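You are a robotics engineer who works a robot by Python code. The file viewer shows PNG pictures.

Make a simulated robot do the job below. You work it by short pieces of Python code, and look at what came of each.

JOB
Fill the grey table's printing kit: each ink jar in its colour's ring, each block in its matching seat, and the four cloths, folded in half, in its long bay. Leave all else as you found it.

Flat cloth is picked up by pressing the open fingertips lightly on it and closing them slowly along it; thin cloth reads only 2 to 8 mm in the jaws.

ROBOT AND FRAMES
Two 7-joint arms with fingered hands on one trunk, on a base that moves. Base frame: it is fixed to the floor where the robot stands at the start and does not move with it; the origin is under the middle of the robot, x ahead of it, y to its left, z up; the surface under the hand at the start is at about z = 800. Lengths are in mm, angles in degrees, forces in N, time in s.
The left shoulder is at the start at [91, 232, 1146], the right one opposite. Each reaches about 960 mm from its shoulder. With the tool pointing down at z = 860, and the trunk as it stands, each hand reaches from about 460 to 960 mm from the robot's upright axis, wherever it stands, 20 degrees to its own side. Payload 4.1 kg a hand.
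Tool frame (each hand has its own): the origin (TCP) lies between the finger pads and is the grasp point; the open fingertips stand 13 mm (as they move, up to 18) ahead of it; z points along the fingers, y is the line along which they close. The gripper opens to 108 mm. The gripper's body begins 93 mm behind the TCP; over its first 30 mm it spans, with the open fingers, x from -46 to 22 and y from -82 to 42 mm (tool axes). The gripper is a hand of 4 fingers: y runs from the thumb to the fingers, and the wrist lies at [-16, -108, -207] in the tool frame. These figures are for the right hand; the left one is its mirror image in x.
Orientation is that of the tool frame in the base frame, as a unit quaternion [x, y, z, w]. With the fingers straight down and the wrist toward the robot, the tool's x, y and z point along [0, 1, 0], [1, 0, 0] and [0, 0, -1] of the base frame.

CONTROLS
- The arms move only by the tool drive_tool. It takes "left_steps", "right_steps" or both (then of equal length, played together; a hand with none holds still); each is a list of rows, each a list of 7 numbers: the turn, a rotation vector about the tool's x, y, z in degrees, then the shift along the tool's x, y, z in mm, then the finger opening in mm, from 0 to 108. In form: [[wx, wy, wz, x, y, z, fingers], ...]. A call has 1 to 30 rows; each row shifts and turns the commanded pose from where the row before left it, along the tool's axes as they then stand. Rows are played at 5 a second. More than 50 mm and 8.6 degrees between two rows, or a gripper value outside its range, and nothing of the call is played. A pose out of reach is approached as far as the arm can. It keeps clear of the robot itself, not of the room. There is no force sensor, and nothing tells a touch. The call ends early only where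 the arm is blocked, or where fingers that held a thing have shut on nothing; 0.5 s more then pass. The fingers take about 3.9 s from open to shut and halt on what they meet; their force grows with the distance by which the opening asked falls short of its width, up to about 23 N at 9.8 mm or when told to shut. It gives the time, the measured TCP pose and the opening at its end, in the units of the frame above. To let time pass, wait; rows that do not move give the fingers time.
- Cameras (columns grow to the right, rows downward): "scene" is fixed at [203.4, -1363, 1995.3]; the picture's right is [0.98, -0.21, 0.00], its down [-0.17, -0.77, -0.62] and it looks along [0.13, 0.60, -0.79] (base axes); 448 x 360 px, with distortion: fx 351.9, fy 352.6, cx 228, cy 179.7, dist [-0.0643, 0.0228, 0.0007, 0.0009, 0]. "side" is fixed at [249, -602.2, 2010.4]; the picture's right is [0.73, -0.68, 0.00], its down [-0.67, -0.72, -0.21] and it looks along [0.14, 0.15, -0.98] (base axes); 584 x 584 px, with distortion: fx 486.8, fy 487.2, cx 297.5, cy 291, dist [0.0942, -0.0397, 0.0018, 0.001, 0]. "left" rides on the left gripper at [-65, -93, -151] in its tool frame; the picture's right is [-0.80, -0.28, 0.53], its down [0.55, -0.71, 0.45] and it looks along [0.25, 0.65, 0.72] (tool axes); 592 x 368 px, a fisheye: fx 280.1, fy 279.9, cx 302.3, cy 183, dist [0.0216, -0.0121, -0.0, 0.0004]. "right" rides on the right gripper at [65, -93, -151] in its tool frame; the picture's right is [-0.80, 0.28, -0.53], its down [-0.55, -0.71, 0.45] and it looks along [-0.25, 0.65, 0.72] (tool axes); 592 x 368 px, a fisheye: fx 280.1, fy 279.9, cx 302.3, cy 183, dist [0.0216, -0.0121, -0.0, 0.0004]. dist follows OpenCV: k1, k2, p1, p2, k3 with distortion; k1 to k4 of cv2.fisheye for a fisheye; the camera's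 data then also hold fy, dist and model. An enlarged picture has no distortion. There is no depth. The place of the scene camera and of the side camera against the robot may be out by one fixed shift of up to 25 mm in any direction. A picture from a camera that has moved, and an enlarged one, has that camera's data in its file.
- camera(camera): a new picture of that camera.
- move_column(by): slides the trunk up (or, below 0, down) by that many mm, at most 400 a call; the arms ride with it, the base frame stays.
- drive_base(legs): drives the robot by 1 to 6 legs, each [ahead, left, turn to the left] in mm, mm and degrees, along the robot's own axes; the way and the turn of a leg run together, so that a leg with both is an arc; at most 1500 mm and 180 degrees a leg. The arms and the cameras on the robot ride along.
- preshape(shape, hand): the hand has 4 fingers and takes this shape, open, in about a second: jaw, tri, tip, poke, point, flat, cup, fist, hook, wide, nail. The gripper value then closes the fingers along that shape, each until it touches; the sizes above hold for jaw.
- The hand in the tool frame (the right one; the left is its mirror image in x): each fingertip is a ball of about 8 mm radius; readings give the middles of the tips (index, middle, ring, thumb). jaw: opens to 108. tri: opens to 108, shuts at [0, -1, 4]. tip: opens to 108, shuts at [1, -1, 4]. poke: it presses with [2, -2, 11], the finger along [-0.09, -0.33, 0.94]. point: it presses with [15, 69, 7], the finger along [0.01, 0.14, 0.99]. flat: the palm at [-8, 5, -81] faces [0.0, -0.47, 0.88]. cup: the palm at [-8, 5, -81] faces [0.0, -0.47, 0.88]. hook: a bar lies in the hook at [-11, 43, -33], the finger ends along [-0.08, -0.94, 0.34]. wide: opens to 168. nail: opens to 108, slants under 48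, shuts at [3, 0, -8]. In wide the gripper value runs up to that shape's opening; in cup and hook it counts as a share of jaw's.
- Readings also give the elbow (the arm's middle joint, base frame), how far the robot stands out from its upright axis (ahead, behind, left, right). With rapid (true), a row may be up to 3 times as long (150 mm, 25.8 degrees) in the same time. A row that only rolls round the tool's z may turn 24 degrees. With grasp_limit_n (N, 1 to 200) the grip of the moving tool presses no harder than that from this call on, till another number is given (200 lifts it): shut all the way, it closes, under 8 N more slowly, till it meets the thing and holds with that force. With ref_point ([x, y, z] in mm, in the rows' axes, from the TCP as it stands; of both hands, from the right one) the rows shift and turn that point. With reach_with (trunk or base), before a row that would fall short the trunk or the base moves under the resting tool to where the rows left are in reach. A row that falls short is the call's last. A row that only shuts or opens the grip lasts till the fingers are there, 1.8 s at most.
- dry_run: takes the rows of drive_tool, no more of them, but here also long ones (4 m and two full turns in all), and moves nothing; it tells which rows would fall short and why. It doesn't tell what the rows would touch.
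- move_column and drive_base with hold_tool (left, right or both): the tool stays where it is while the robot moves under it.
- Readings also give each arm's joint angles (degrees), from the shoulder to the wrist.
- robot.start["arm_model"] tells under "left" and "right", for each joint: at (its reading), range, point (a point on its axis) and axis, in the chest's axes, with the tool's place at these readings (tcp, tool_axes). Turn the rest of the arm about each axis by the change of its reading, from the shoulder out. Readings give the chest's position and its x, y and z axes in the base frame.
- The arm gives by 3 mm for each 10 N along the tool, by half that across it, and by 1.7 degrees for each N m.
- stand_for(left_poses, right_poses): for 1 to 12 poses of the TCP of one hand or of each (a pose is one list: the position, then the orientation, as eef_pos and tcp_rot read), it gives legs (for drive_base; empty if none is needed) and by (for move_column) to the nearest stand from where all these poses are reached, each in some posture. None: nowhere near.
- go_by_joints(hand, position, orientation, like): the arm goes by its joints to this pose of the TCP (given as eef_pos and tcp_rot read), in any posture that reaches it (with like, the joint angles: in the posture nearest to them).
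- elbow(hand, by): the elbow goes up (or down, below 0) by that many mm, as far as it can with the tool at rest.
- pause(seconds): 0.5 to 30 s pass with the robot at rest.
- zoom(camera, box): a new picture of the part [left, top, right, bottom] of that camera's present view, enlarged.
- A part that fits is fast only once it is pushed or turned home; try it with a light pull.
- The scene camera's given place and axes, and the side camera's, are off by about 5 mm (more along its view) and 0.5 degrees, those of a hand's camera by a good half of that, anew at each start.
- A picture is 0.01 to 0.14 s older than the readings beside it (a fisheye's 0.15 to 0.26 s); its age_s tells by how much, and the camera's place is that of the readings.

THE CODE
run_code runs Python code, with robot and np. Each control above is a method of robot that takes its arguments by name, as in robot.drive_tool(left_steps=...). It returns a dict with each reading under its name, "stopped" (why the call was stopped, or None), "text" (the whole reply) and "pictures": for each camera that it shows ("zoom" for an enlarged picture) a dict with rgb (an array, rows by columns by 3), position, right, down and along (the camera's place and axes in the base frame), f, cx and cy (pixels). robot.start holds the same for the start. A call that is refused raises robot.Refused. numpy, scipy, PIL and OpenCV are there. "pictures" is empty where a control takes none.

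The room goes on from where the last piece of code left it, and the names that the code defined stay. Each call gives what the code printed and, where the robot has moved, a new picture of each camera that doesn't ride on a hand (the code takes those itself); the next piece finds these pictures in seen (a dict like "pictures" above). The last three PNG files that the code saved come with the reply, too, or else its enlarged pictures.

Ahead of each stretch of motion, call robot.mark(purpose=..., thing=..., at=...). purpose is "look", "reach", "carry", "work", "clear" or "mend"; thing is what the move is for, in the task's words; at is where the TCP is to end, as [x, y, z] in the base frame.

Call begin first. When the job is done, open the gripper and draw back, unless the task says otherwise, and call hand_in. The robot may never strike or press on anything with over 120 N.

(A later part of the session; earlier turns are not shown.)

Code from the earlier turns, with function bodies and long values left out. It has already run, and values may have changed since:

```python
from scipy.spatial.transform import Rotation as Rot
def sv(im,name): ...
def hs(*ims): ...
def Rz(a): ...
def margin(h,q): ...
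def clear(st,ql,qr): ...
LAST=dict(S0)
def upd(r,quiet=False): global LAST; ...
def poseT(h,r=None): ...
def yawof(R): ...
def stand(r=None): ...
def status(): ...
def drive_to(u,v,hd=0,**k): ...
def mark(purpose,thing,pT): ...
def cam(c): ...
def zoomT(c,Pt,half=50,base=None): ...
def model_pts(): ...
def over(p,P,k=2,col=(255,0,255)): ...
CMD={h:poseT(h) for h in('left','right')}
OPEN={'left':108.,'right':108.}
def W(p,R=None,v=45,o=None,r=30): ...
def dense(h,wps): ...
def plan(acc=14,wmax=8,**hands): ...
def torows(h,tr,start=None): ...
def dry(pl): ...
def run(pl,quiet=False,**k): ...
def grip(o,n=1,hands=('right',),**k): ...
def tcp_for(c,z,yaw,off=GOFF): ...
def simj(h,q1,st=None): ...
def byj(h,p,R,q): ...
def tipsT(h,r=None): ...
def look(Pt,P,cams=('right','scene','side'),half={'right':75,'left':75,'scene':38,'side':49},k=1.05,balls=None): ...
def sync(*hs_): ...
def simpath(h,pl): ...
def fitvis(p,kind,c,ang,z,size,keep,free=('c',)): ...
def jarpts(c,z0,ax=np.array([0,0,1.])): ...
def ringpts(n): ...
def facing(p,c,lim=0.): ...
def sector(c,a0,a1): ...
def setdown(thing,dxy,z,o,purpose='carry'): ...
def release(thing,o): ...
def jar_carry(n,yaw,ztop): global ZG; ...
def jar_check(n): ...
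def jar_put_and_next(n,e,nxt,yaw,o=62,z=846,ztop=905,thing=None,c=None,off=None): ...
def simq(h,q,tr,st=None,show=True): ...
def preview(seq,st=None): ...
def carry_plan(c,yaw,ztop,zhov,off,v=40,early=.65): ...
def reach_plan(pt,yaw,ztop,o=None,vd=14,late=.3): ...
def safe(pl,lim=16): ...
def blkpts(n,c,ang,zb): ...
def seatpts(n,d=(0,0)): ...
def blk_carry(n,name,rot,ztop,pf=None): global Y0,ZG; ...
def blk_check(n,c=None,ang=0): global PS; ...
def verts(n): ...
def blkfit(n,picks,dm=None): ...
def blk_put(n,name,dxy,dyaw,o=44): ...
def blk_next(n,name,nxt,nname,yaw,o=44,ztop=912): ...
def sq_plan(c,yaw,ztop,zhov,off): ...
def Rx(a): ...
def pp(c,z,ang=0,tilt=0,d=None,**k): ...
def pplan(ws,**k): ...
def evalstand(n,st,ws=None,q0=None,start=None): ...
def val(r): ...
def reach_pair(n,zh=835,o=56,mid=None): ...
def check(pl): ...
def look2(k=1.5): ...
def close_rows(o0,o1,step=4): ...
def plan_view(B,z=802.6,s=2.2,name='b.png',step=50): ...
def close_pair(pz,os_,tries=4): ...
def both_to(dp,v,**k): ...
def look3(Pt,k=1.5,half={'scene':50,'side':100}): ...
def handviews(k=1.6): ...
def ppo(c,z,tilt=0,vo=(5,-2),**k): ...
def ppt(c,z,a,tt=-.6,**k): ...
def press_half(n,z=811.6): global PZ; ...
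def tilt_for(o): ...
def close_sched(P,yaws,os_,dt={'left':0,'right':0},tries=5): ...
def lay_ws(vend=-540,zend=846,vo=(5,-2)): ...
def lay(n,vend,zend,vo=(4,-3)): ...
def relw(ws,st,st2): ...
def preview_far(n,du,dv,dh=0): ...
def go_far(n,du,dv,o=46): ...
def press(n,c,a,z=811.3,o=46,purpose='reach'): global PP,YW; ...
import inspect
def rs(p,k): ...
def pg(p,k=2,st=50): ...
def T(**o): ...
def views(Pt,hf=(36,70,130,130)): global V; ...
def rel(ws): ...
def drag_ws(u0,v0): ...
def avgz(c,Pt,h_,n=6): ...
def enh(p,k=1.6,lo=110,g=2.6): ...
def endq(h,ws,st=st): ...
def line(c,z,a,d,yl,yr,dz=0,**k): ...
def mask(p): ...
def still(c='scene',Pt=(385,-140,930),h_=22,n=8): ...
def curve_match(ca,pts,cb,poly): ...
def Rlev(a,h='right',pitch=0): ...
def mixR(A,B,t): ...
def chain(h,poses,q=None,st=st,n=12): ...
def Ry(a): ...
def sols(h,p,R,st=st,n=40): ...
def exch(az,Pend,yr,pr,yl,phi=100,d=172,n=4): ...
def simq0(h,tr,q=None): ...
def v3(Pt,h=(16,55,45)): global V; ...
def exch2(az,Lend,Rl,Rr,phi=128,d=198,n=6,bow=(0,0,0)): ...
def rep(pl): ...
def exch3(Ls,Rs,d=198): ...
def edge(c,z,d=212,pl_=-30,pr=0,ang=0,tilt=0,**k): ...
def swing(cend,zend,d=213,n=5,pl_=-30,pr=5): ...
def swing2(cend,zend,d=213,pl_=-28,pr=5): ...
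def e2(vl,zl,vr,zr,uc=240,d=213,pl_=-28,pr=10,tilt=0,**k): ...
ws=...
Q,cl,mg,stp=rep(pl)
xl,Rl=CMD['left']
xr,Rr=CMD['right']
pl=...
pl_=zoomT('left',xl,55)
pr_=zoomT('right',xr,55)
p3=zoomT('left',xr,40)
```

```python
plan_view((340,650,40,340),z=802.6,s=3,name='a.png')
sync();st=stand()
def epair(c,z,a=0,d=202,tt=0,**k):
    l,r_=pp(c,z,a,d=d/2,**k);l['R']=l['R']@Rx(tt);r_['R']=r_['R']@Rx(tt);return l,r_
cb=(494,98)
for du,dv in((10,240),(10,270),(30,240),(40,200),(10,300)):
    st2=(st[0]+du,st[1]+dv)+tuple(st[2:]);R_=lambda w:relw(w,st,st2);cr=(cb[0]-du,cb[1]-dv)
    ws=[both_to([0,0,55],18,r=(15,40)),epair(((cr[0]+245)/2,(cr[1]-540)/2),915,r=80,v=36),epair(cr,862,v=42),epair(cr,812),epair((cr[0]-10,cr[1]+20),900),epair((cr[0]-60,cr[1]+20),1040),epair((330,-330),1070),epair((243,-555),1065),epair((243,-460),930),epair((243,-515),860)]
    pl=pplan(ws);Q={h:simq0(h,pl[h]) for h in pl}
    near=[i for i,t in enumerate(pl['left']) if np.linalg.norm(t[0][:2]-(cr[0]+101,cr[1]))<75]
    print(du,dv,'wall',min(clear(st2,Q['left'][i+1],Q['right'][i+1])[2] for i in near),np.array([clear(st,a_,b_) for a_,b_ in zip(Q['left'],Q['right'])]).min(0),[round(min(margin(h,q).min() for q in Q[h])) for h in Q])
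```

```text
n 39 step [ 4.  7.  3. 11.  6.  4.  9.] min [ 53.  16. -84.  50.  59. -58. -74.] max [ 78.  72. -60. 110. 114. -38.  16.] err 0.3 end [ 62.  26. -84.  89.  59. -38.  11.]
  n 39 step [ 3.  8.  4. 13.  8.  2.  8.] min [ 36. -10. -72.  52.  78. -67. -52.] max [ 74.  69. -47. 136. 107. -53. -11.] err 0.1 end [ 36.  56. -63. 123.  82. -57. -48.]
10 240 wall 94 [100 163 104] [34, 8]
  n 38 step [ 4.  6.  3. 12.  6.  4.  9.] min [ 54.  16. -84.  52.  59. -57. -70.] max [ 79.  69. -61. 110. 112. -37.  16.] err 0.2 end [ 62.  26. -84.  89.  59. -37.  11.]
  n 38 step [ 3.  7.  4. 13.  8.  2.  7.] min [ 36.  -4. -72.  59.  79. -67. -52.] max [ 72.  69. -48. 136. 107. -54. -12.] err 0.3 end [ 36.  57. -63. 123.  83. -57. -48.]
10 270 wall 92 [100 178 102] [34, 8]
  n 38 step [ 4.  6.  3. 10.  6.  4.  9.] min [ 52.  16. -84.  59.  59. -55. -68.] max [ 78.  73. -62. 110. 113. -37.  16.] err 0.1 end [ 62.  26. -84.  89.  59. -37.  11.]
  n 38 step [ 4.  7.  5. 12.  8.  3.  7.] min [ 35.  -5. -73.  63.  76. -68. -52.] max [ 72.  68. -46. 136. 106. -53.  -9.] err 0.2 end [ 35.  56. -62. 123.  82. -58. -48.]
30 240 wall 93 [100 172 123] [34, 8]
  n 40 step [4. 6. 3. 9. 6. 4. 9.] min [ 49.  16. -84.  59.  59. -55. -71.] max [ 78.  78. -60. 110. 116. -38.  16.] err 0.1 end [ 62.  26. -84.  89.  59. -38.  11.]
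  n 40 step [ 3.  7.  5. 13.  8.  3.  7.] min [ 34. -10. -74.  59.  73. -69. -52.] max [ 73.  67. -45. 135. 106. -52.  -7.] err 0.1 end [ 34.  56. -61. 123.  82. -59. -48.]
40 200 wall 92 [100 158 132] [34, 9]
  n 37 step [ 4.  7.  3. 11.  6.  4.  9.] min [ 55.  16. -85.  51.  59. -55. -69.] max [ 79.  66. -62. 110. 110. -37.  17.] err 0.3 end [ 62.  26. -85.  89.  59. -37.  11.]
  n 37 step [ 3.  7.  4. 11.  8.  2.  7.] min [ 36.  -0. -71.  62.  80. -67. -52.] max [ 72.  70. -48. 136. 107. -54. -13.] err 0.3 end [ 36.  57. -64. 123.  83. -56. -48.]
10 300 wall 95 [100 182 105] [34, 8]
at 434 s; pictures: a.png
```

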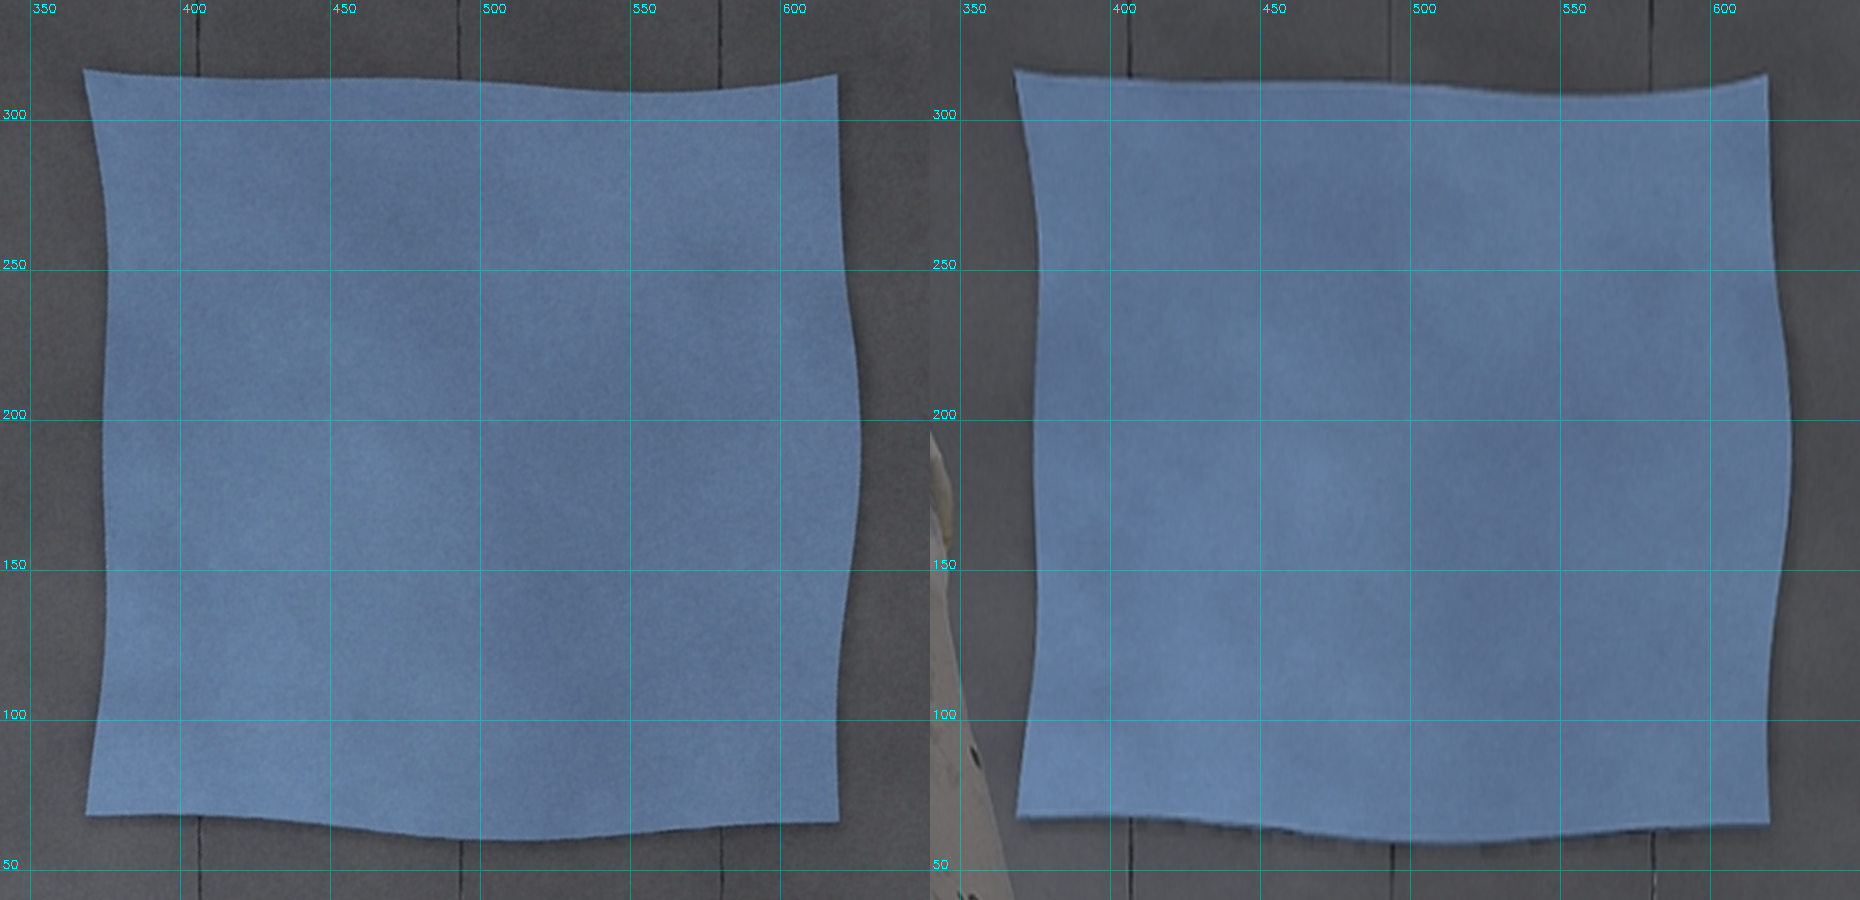

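```python
mark('clear','pink cloth',CMD['right'][0]+[0,0,60])
try: r=grip(22,hands=('right',),quiet=True)
except RuntimeError as e: print(e)
sync()
pl=pplan([both_to([0,4,30],14,r=15,o=30),epair((250,-470),935,d=208,v=24,o=42)]);Q,cl,mg,stp=rep(pl)
assert cl.min()>60 and mg>2.5 and stp<14
r=run(pl)
plan_view((80,420,-620,-390),z=832,s=2.8,name='a.png');sv(handviews(),'b.png')
```

```text
n 10 step [1. 3. 3. 7. 8. 4. 5.] min [ 63.  16. -82.  59.  63. -54. -24.] max [ 67.  37. -68. 102. 105. -40.  13.] err 0.1 end [ 66.  37. -82. 102.  63. -41.  13.]
  n 10 step [1. 1. 1. 2. 3. 1. 2.] min [ 43.  57. -68. 117.  82. -62. -52.] max [ 45.  59. -66. 132.  97. -57. -34.] err 0.3 end [ 45.  57. -66. 132.  82. -57. -34.]
  clear [105 197 246] margin [39, 12]
  left err [0.3 0.4 0.9] [0.1 0.  0. ]
  right err [0.  0.4 0. ] [-0.2  0.1  0.1]
t 437.2 stand [-205.6 -241.5  -18.9 1309.9]
  left [ 354.3 -469.6  935.9] yaw -90.0 z [-0.   0.1] open 39.4 q [ 68.  37. -83. 102.  63. -40.  14.] elb [ 325.  -27. 1221.]
  right [ 146.  -469.6  935. ] yaw 90.1 z [-0.1 -0.2] open 41.6 q [ 46.  58. -66. 133.  82. -57. -33.] elb [ -71. -828. 1187.]
at 437 s; pictures: scene, side, a.png, b.png
```

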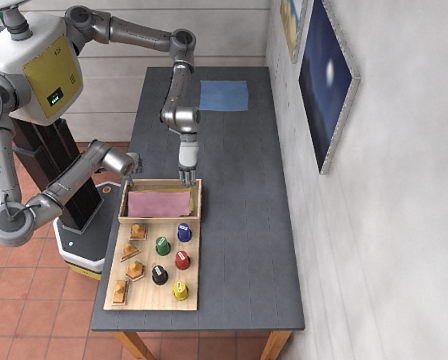

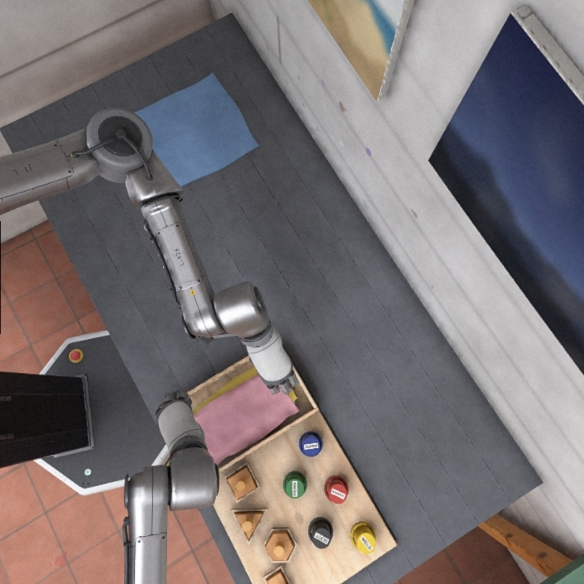

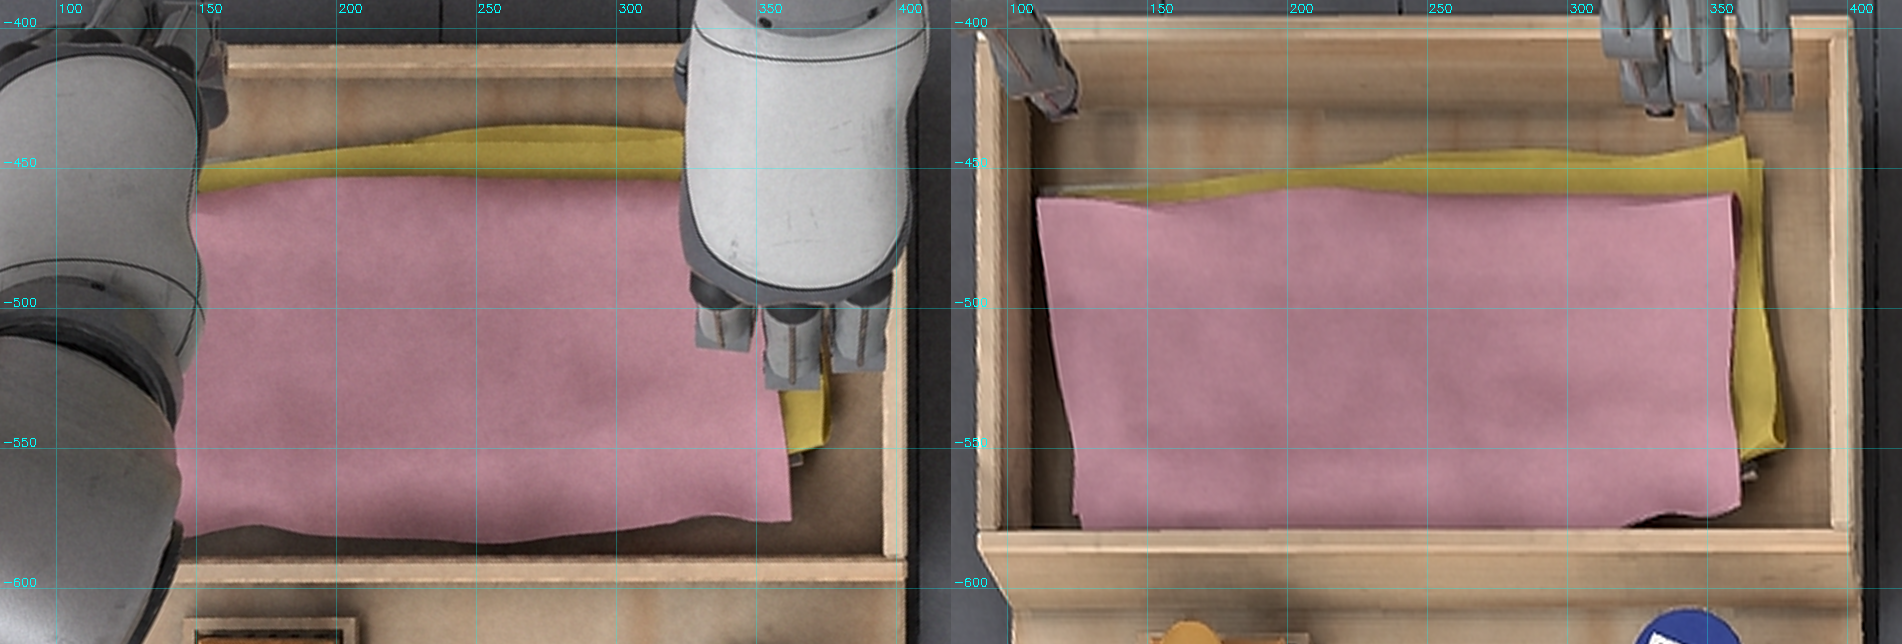

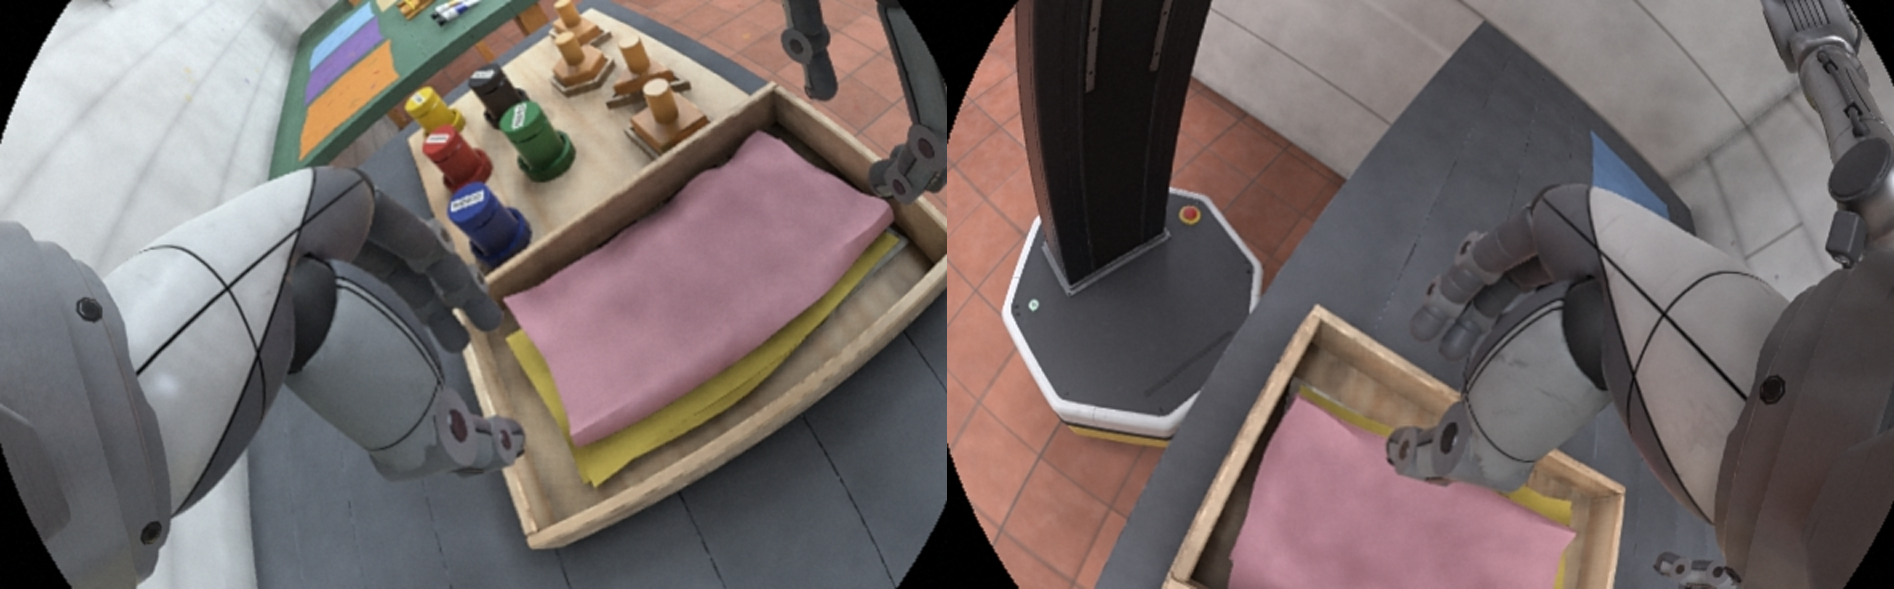

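```python
sync();st=stand();du,dv=10,250;cb=(495.5,104);cr=(cb[0]-du,cb[1]-dv);O=48
pl=pplan([epair(((cr[0]+250)/2,(cr[1]-470)/2),925,d=203,r=80,v=40,o=O),epair(cr,858,-.6,d=199,tt=tilt_for(O),v=42)]);Q,cl,mg,stp=rep(pl)
assert cl.min()>60 and mg>2.5 and stp<16
st2=(st[0]+du,st[1]+dv)+tuple(st[2:]);print(clear(st2,Q['left'][-1],Q['right'][-1]))
print(robot.dry_run(**{h+'_steps':torows(h,t) for h,t in pl.items()})['text'][:40])
mark('reach','blue cloth',[396,105,812])
r=run(pl)
cl=clear(st2,*[np.radians(LAST[h+'_joint angles']) for h in('left','right')]);print('after the step',cl);assert cl[2]>60
drive_to(st2[0],st2[1],st2[2]);sync()
plan_view((340,650,40,340),z=802.6,s=3,name='a.png')
```

```text
n 13 step [ 2.  3.  3.  9.  7.  4. 10.] min [ 57.  37. -84.  54.  63. -56. -73.] max [ 68.  54. -66. 102. 119. -35.  14.] err 0.1 end [ 57.  49. -66.  54. 119. -56. -73.]
  n 13 step [ 2.  6.  1. 10.  2.  1.  5.] min [ 46.  -6. -72.  58.  77. -59. -44.] max [ 65.  58. -66. 133.  84. -54. -25.] err 0.2 end [ 65.  -6. -70.  58.  84. -54. -44.]
  clear [100 176 101] margin [42, 11]
(100, 176, 91)
every row is in reach
left fingertips at
  left err [ 0.4 -0.9 -2.3] [ 0.   0.4 -0.1]
  right err [ 0.6 -0.7  1.2] [-0.  -0.1  0.3]
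t 440.8 stand [-205.6 -241.4  -18.9 1309.8]
  left [ 585.4 -148.   855.7] yaw -90.7 z [-0.4 -1. ] open 45.4 q [ 56.  48. -63.  55. 116. -57. -72.] elb [ 299.   68. 1198.]
  right [ 386.6 -145.7  859.2] yaw 89.7 z [0.1 0.9] open 47.0 q [ 67.  -4. -73.  60.  87. -52. -43.] elb [ 145. -478. 1150.]
after the step (99, 185, 90)
leg [-71.7 239.6] 0.0
t 443.2 stand [-201.9    6.9  -18.6 1309.8]
  left [592.6 102.4 855.2] yaw -90.4 z [-0.4 -1.1] open 45.4 q [ 56.  48. -63.  55. 116. -57. -72.] elb [ 306.  316. 1198.]
  right [393.5 103.9 858.8] yaw 89.3 z [0. 1.] open 47.0 q [ 66.  -4. -73.  60.  87. -52. -43.] elb [ 153. -231. 1150.]
at 443 s; pictures: scene, side, a.png
```

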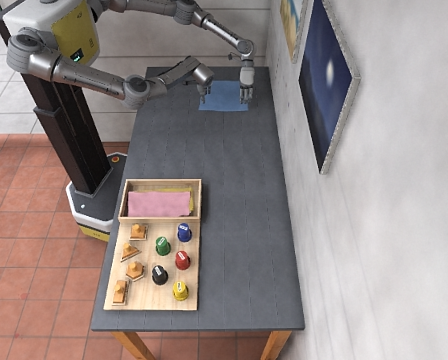

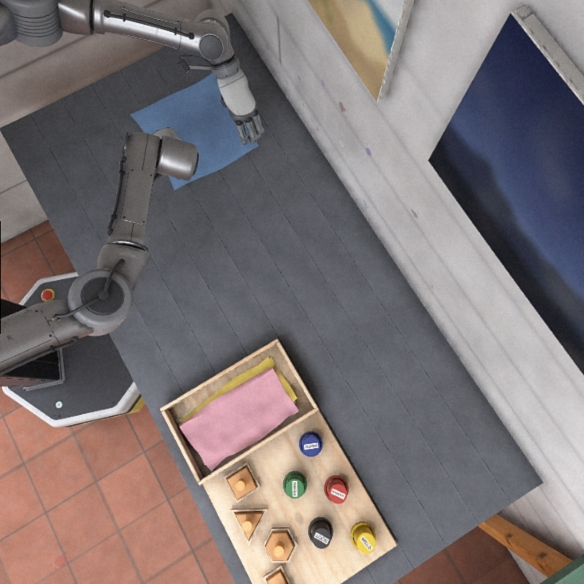

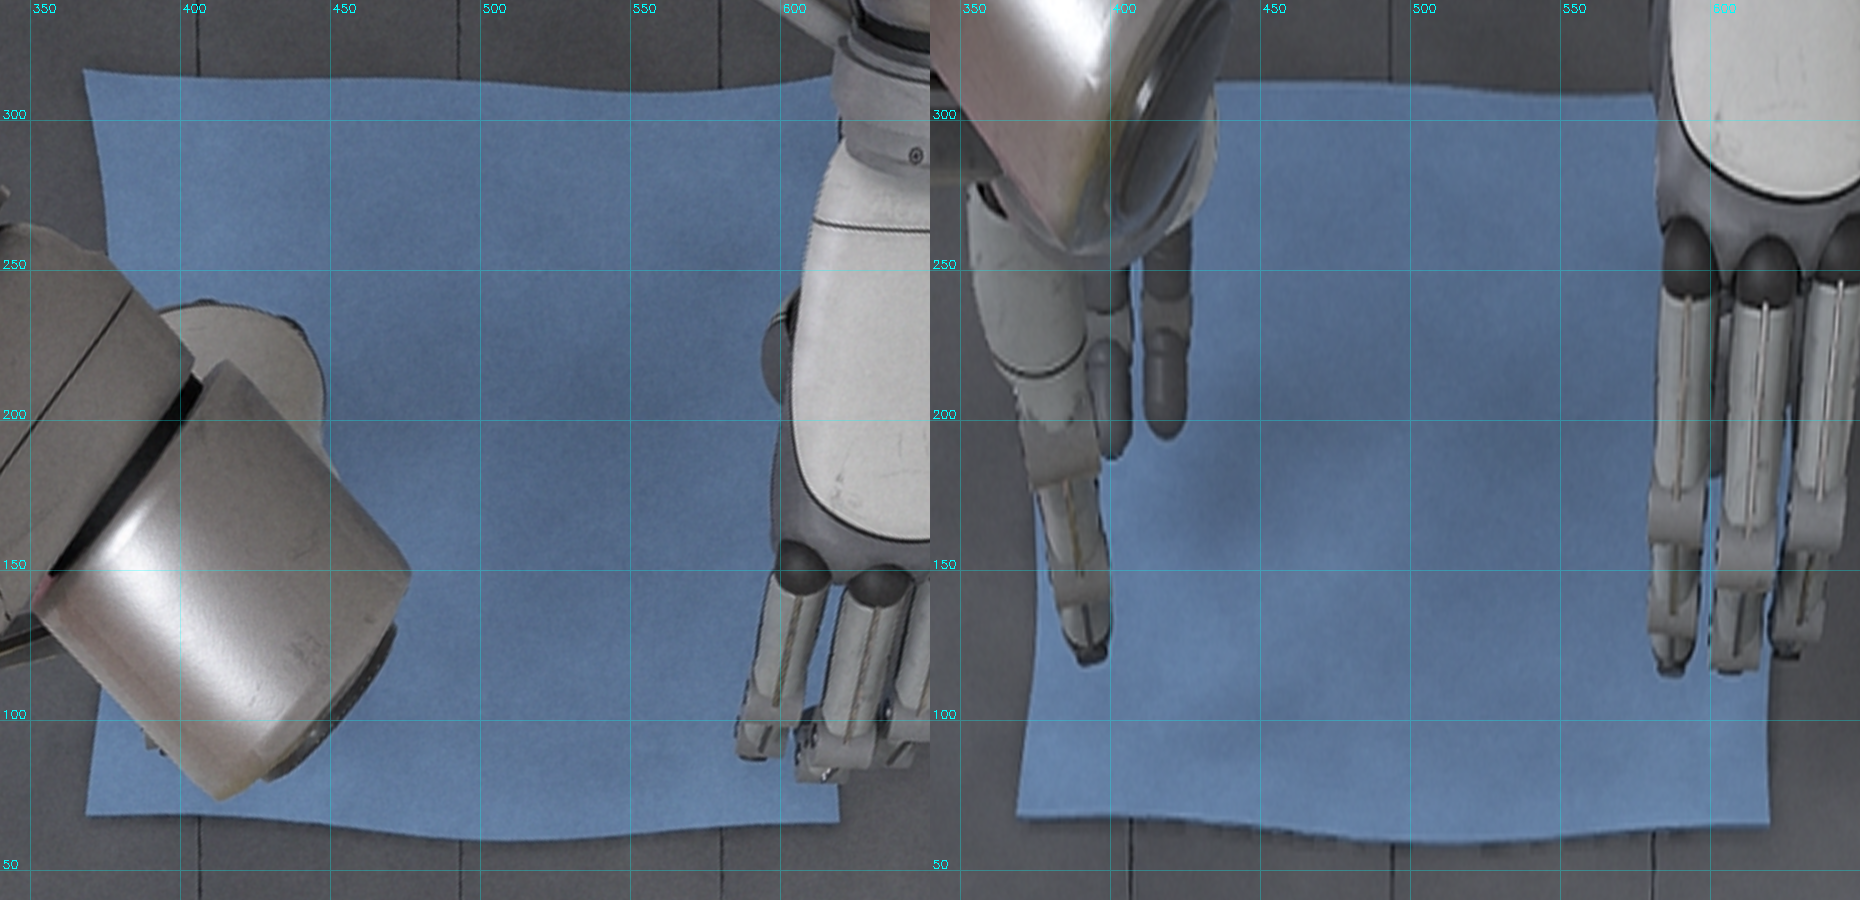

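```python
sync();cb=(495.5,104.5)
g=epair(cb,816.5,-.6,d=199,tt=tilt_for(O),v=6,r=4)
up_=tuple(W([w['p'][0],w['p'][1],828],w['R'],v=16,r=3) for w in g)
pl=pplan([up_,g]);Q,cl,mg,stp=rep(pl)
mark('reach','blue cloth',g[1]['p']-[0,0,5])
r=run(pl,quiet=True)
for h in('left','right'): print(h,'err',poseT(h)[0]-CMD[h][0],'tilt',np.degrees(Rot.from_matrix(CMD[h][1].T@poseT(h)[1]).as_rotvec()),'tips',tipsT(h).round(1).tolist(),r[h+'_opening'])
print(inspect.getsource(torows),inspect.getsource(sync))
```

```text
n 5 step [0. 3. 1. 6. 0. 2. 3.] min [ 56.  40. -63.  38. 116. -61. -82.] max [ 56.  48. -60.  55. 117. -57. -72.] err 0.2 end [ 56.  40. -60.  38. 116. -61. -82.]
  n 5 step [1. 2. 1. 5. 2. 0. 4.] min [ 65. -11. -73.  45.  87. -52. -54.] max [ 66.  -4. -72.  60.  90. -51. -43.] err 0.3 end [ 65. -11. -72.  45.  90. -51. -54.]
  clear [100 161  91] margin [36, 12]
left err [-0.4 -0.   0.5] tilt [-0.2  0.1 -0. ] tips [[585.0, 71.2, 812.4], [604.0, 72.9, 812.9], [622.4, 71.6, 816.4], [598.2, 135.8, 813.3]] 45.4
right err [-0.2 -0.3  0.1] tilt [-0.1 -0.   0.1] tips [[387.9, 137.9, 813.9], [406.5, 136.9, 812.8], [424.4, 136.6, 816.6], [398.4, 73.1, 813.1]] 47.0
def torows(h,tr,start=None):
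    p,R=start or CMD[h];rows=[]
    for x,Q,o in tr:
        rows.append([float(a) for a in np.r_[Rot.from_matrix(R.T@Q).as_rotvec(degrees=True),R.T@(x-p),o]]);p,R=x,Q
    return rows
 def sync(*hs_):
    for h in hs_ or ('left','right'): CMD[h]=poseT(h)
at 445 s; pictures: scene, side
```

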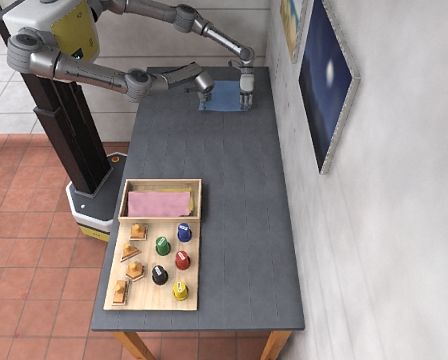

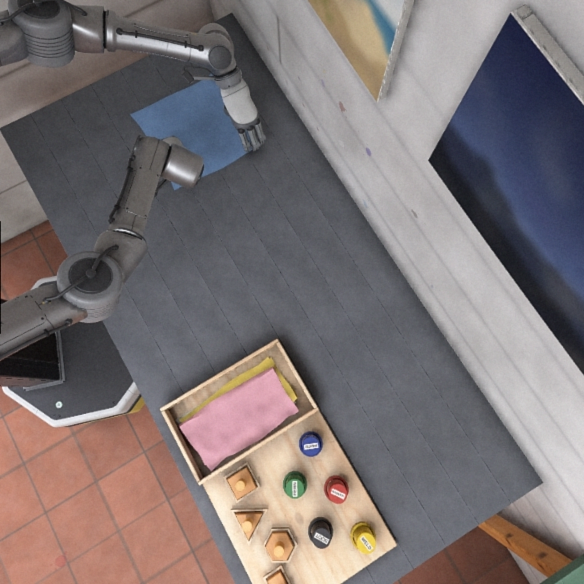

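```python
pl={h:[(CMD[h][0]+[0,0,z0-816.5]*np.array(t),CMD[h][1],O) for t in(.6,1,1)] for h,z0 in(('left',811.1),('right',811.4))}
r=run(pl,quiet=True)
for h in('left','right'): print(h,'err',poseT(h)[0]-CMD[h][0],'tilt',np.degrees(Rot.from_matrix(CMD[h][1].T@poseT(h)[1]).as_rotvec()),'tips z',tipsT(h)[:,2],r[h+'_opening'])
PP={h:CMD[h][0] for h in('left','right')};YW={'left':-90.6,'right':89.4}
assert all(1.<poseT(h)[0][2]-CMD[h][0][2]<4 for h in PP),'pressure'
mark('work','blue cloth',PP['right'])
r=close_sched(PP,YW,close_rows(48,0)+[0],dt={'left':.2,'right':0})
plan_view((340,650,40,340),z=802.6,s=3,name='a.png')
sv(hs(*[pg(zoomT(h,PP[h],70),1.5) for h in('left','right')]),'b.png')
```

```text
left err [0.1 0.1 2.6] tilt [-0.   0.1 -0. ] tips z [810.6 809.6 813.  810. ] 47.5
right err [-0.  -0.4  2.5] tilt [ 0.2 -0.3  0.1] tips z [811.  810.  813.9 810.5] 47.5
left err [ 0.  -0.2  1.6] open 7.3 [[-7.4, 11.4, 2.9], [9.8, 10.1, 2.7], [27.8, 6.4, 1.8], [-1.9, -4.0, 1.1]]
right err [-0.3 -0.6  1.6] open 6.5 [[6.8, 10.3, 3.6], [-8.5, 9.1, 3.4], [-27.2, 6.5, 1.5], [2.7, -5.0, 1.0]]
at 450 s; pictures: scene, side, a.png, b.png
```

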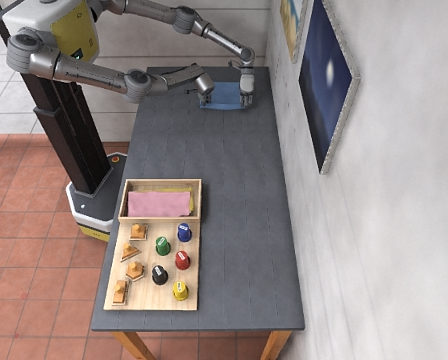

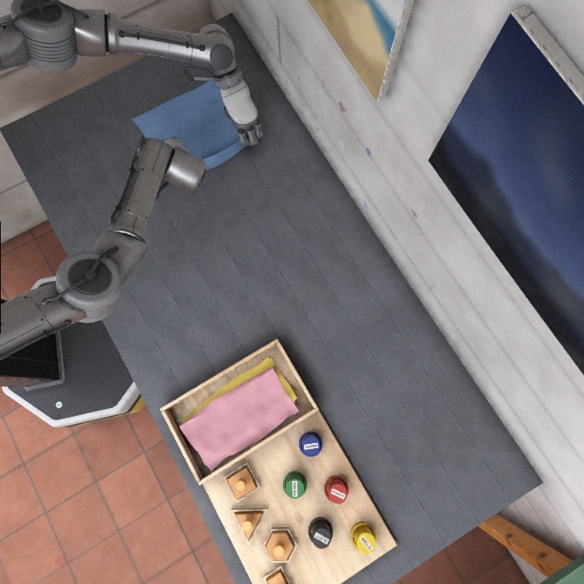

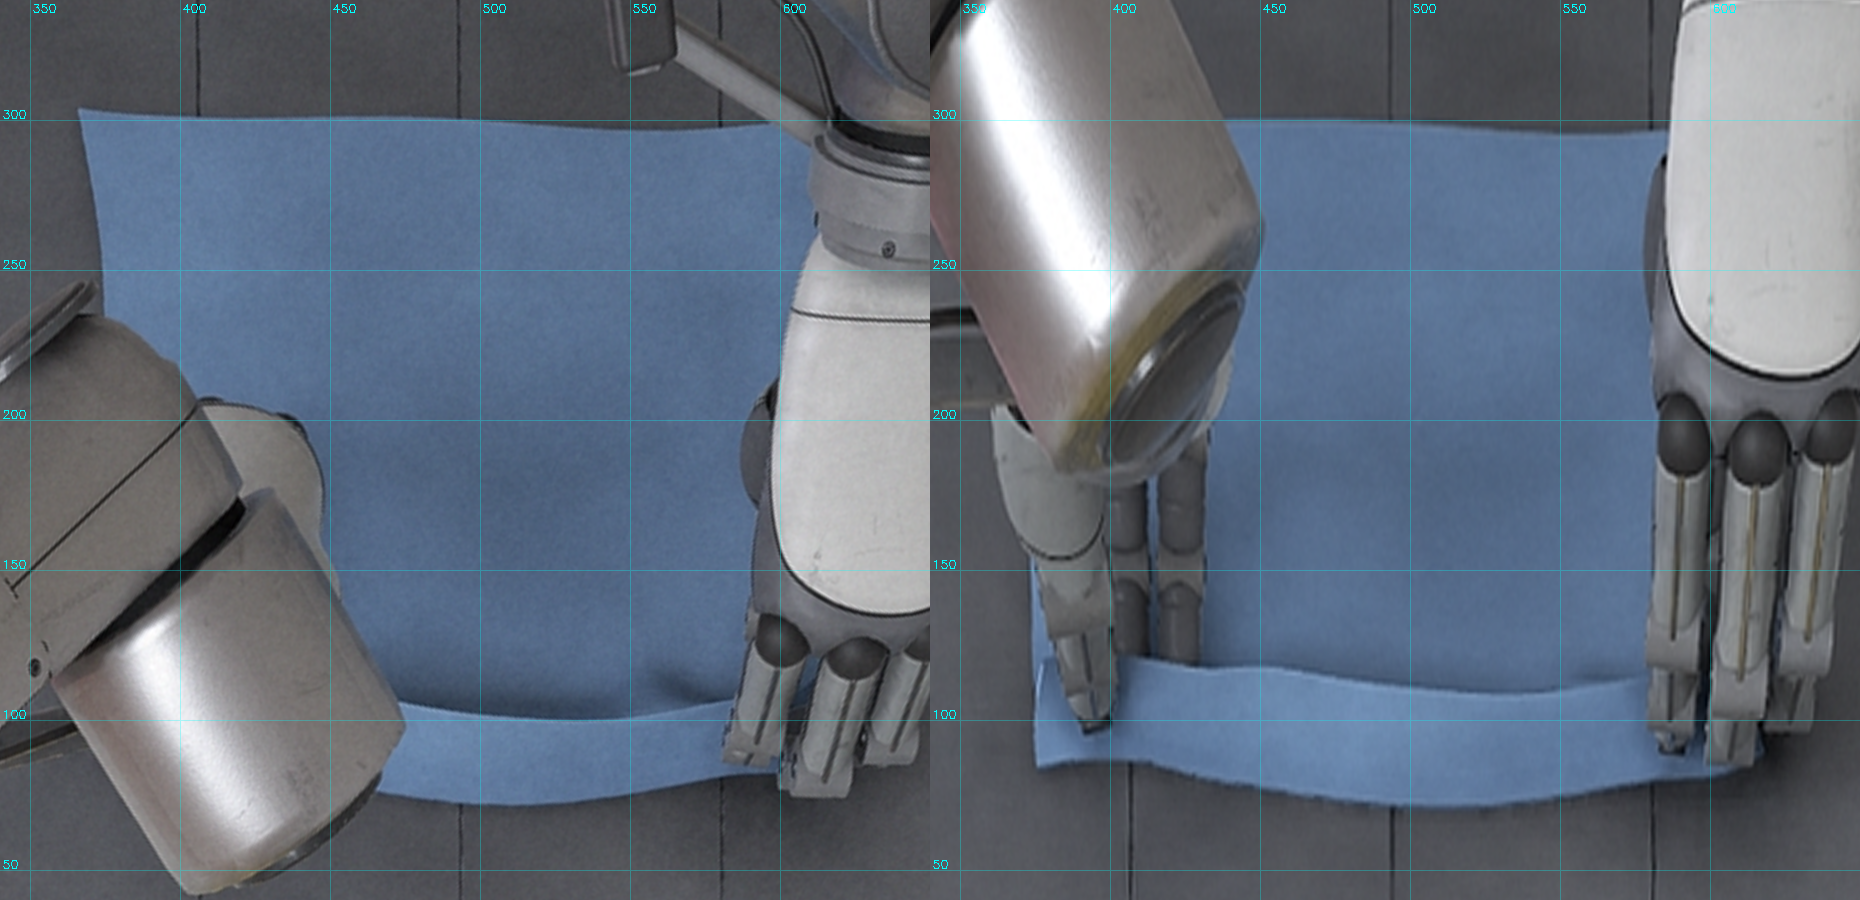

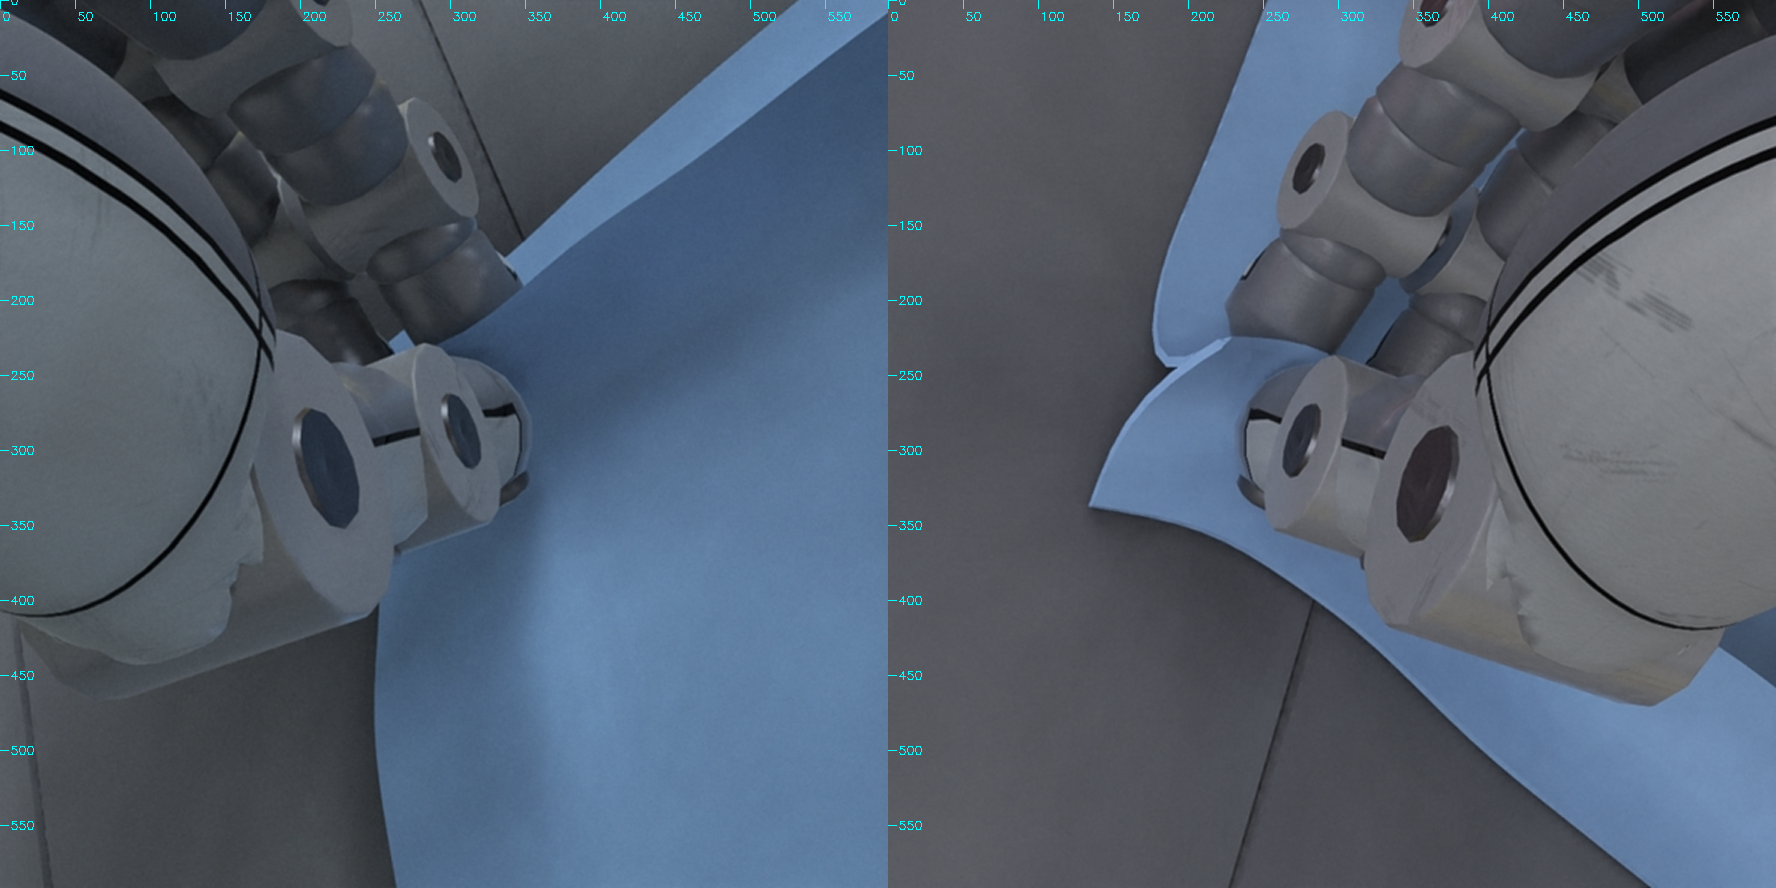

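```python
status()
print(CMD, OPEN)
import inspect
```

```text
t 449.5 stand [-202.     6.8  -18.7 1310.7]
  left [595.  103.2 812.7] yaw -90.7 z [ 0.  -1.6] open 7.3 q [ 55.  41. -60.  41. 116. -60. -82.] elb [ 306.  278. 1171.]
  right [395.8 104.9 813. ] yaw 89.3 z [-0.1  2.2] open 6.5 q [ 68.  -9. -80.  47. 101. -46. -55.] elb [ 152. -199. 1154.]
{'left': (array([595. , 103.5, 811.1]), array([[ 1., -0., -0.],
       [-0., -1., -0.],
       [ 0.,  0., -1.]])), 'right': (array([396. , 105.5, 811.4]), array([[-1.,  0.,  0.],
       [ 0.,  1.,  0.],
       [ 0.,  0., -1.]]))} {'left': 0, 'right': 0}
at 450 s; pictures: none, as the robot has not moved
```

```python
mark('carry','blue cloth',(435,124,1040))
pl=pplan([both_to(np.array([0,3,30]),25,r=0)])
Q,cl,mg,stp=rep(pl);print(stp)
run(pl)
views((495,105,825),hf=(60,140,200,200))
```

```text
n 3 step [1. 3. 1. 5. 0. 2. 3.] min [ 55.  40. -60.  38. 116. -61. -83.] max [ 55.  44. -59.  46. 117. -60. -79.] err 0.3 end [ 55.  44. -60.  46. 117. -60. -79.]
  n 3 step [1. 2. 1. 4. 1. 1. 3.] min [ 68. -10. -80.  45. 101. -47. -56.] max [ 71.  -7. -79.  51. 101. -46. -51.] err 0.2 end [ 71.  -7. -80.  51. 101. -46. -51.]
  clear [103 171  91] margin [36, 13]
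5.288463636184915
  left err [-0.5  0.3  0. ] [-0.1  0.1  0. ]
  right err [ 0.  -1.1  0.3] [ 0.1  0.  -0.1]
t 451.3 stand [-202.     6.8  -18.7 1310.6]
  left [594.5 106.8 841.1] yaw -90.6 z [-0.1 -2. ] open 6.8 q [ 54.  46. -60.  50. 116. -59. -76.] elb [ 304.  308. 1186.]
  right [396.  107.4 841.7] yaw 89.3 z [0.  2.2] open 1.9 q [ 70.  -5. -81.  55.  99. -45. -48.] elb [ 161. -219. 1168.]
Traceback (most recent call last):
  File "code162", line 5, in <module>
    views((495,105,825),hf=(60,140,200,200))
    ~~~~~^^^^^^^^^^^^^^^^^^^^^^^^^^^^^^^^^^^
  File "code93", line 7, in views
    V={c:zoomT(c,Pt,h_) for c,h_ in zip(('scene','side','left','right'),hf)}
         ~~~~~^^^^^^^^^
  File "code16", line 10, in zoomT
    return cal(zoom(c,[round(u-half),round(v-hh),round(u+half),round(v+hh)]),c)
               ~~~~^^^^^^^^^^^^^^^^^^^^^^^^^^^^^^^^^^^^^^^^^^^^^^^^^^^^^^^^^
  File "code2", line 77, in zoom
    def zoom(cam,box): return robot.zoom(camera=cam,box=[int(b) for b in box])['pictures']['zoom']
                              ~~~~~~~~~~^^^^^^^^^^^^^^^^^^^^^^^^^^^^^^^^^^^^^^
Refused: -32 is not a number from 0 to 368
at 452 s; pictures: scene, side, 1210_zoom.png, 1212_zoom.png
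```

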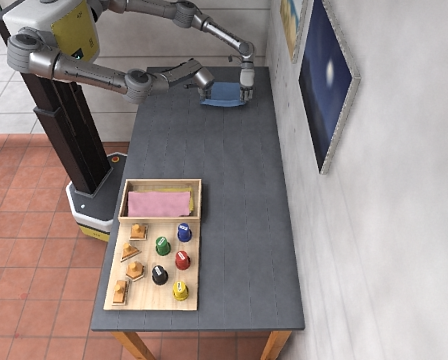

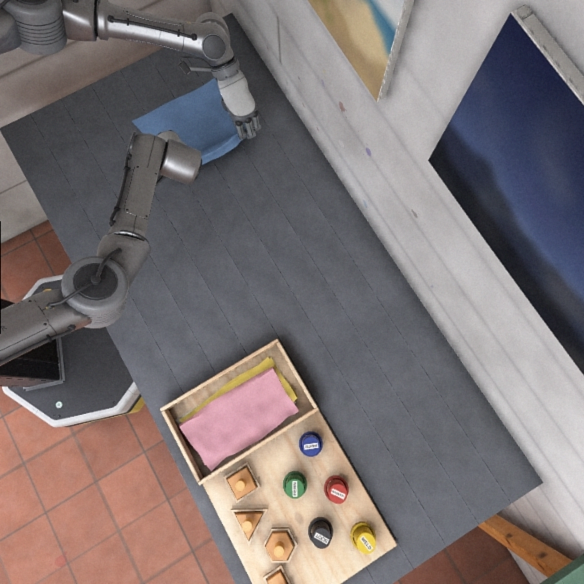

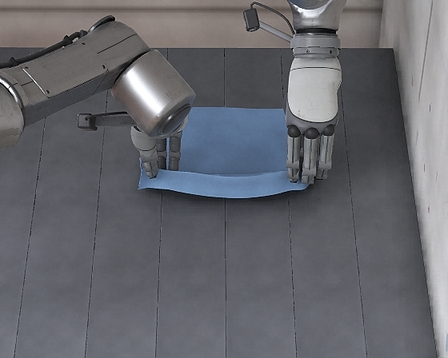

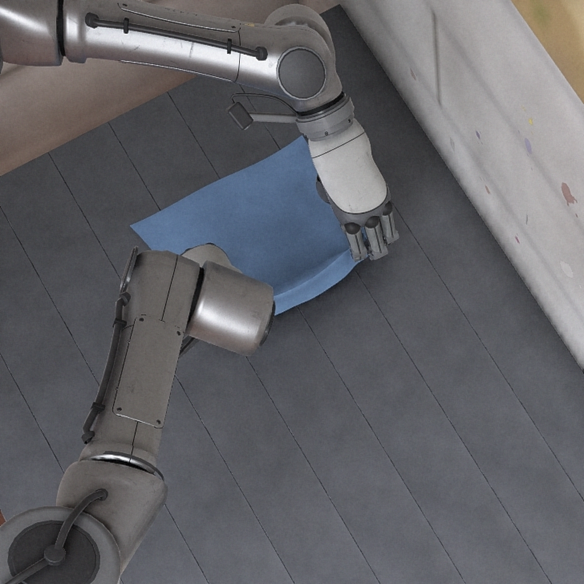

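```python
views((495,105,825),hf=(40,70,140,140))
handviews()
```

```text
at 452 s; pictures: a.png, b.png
```

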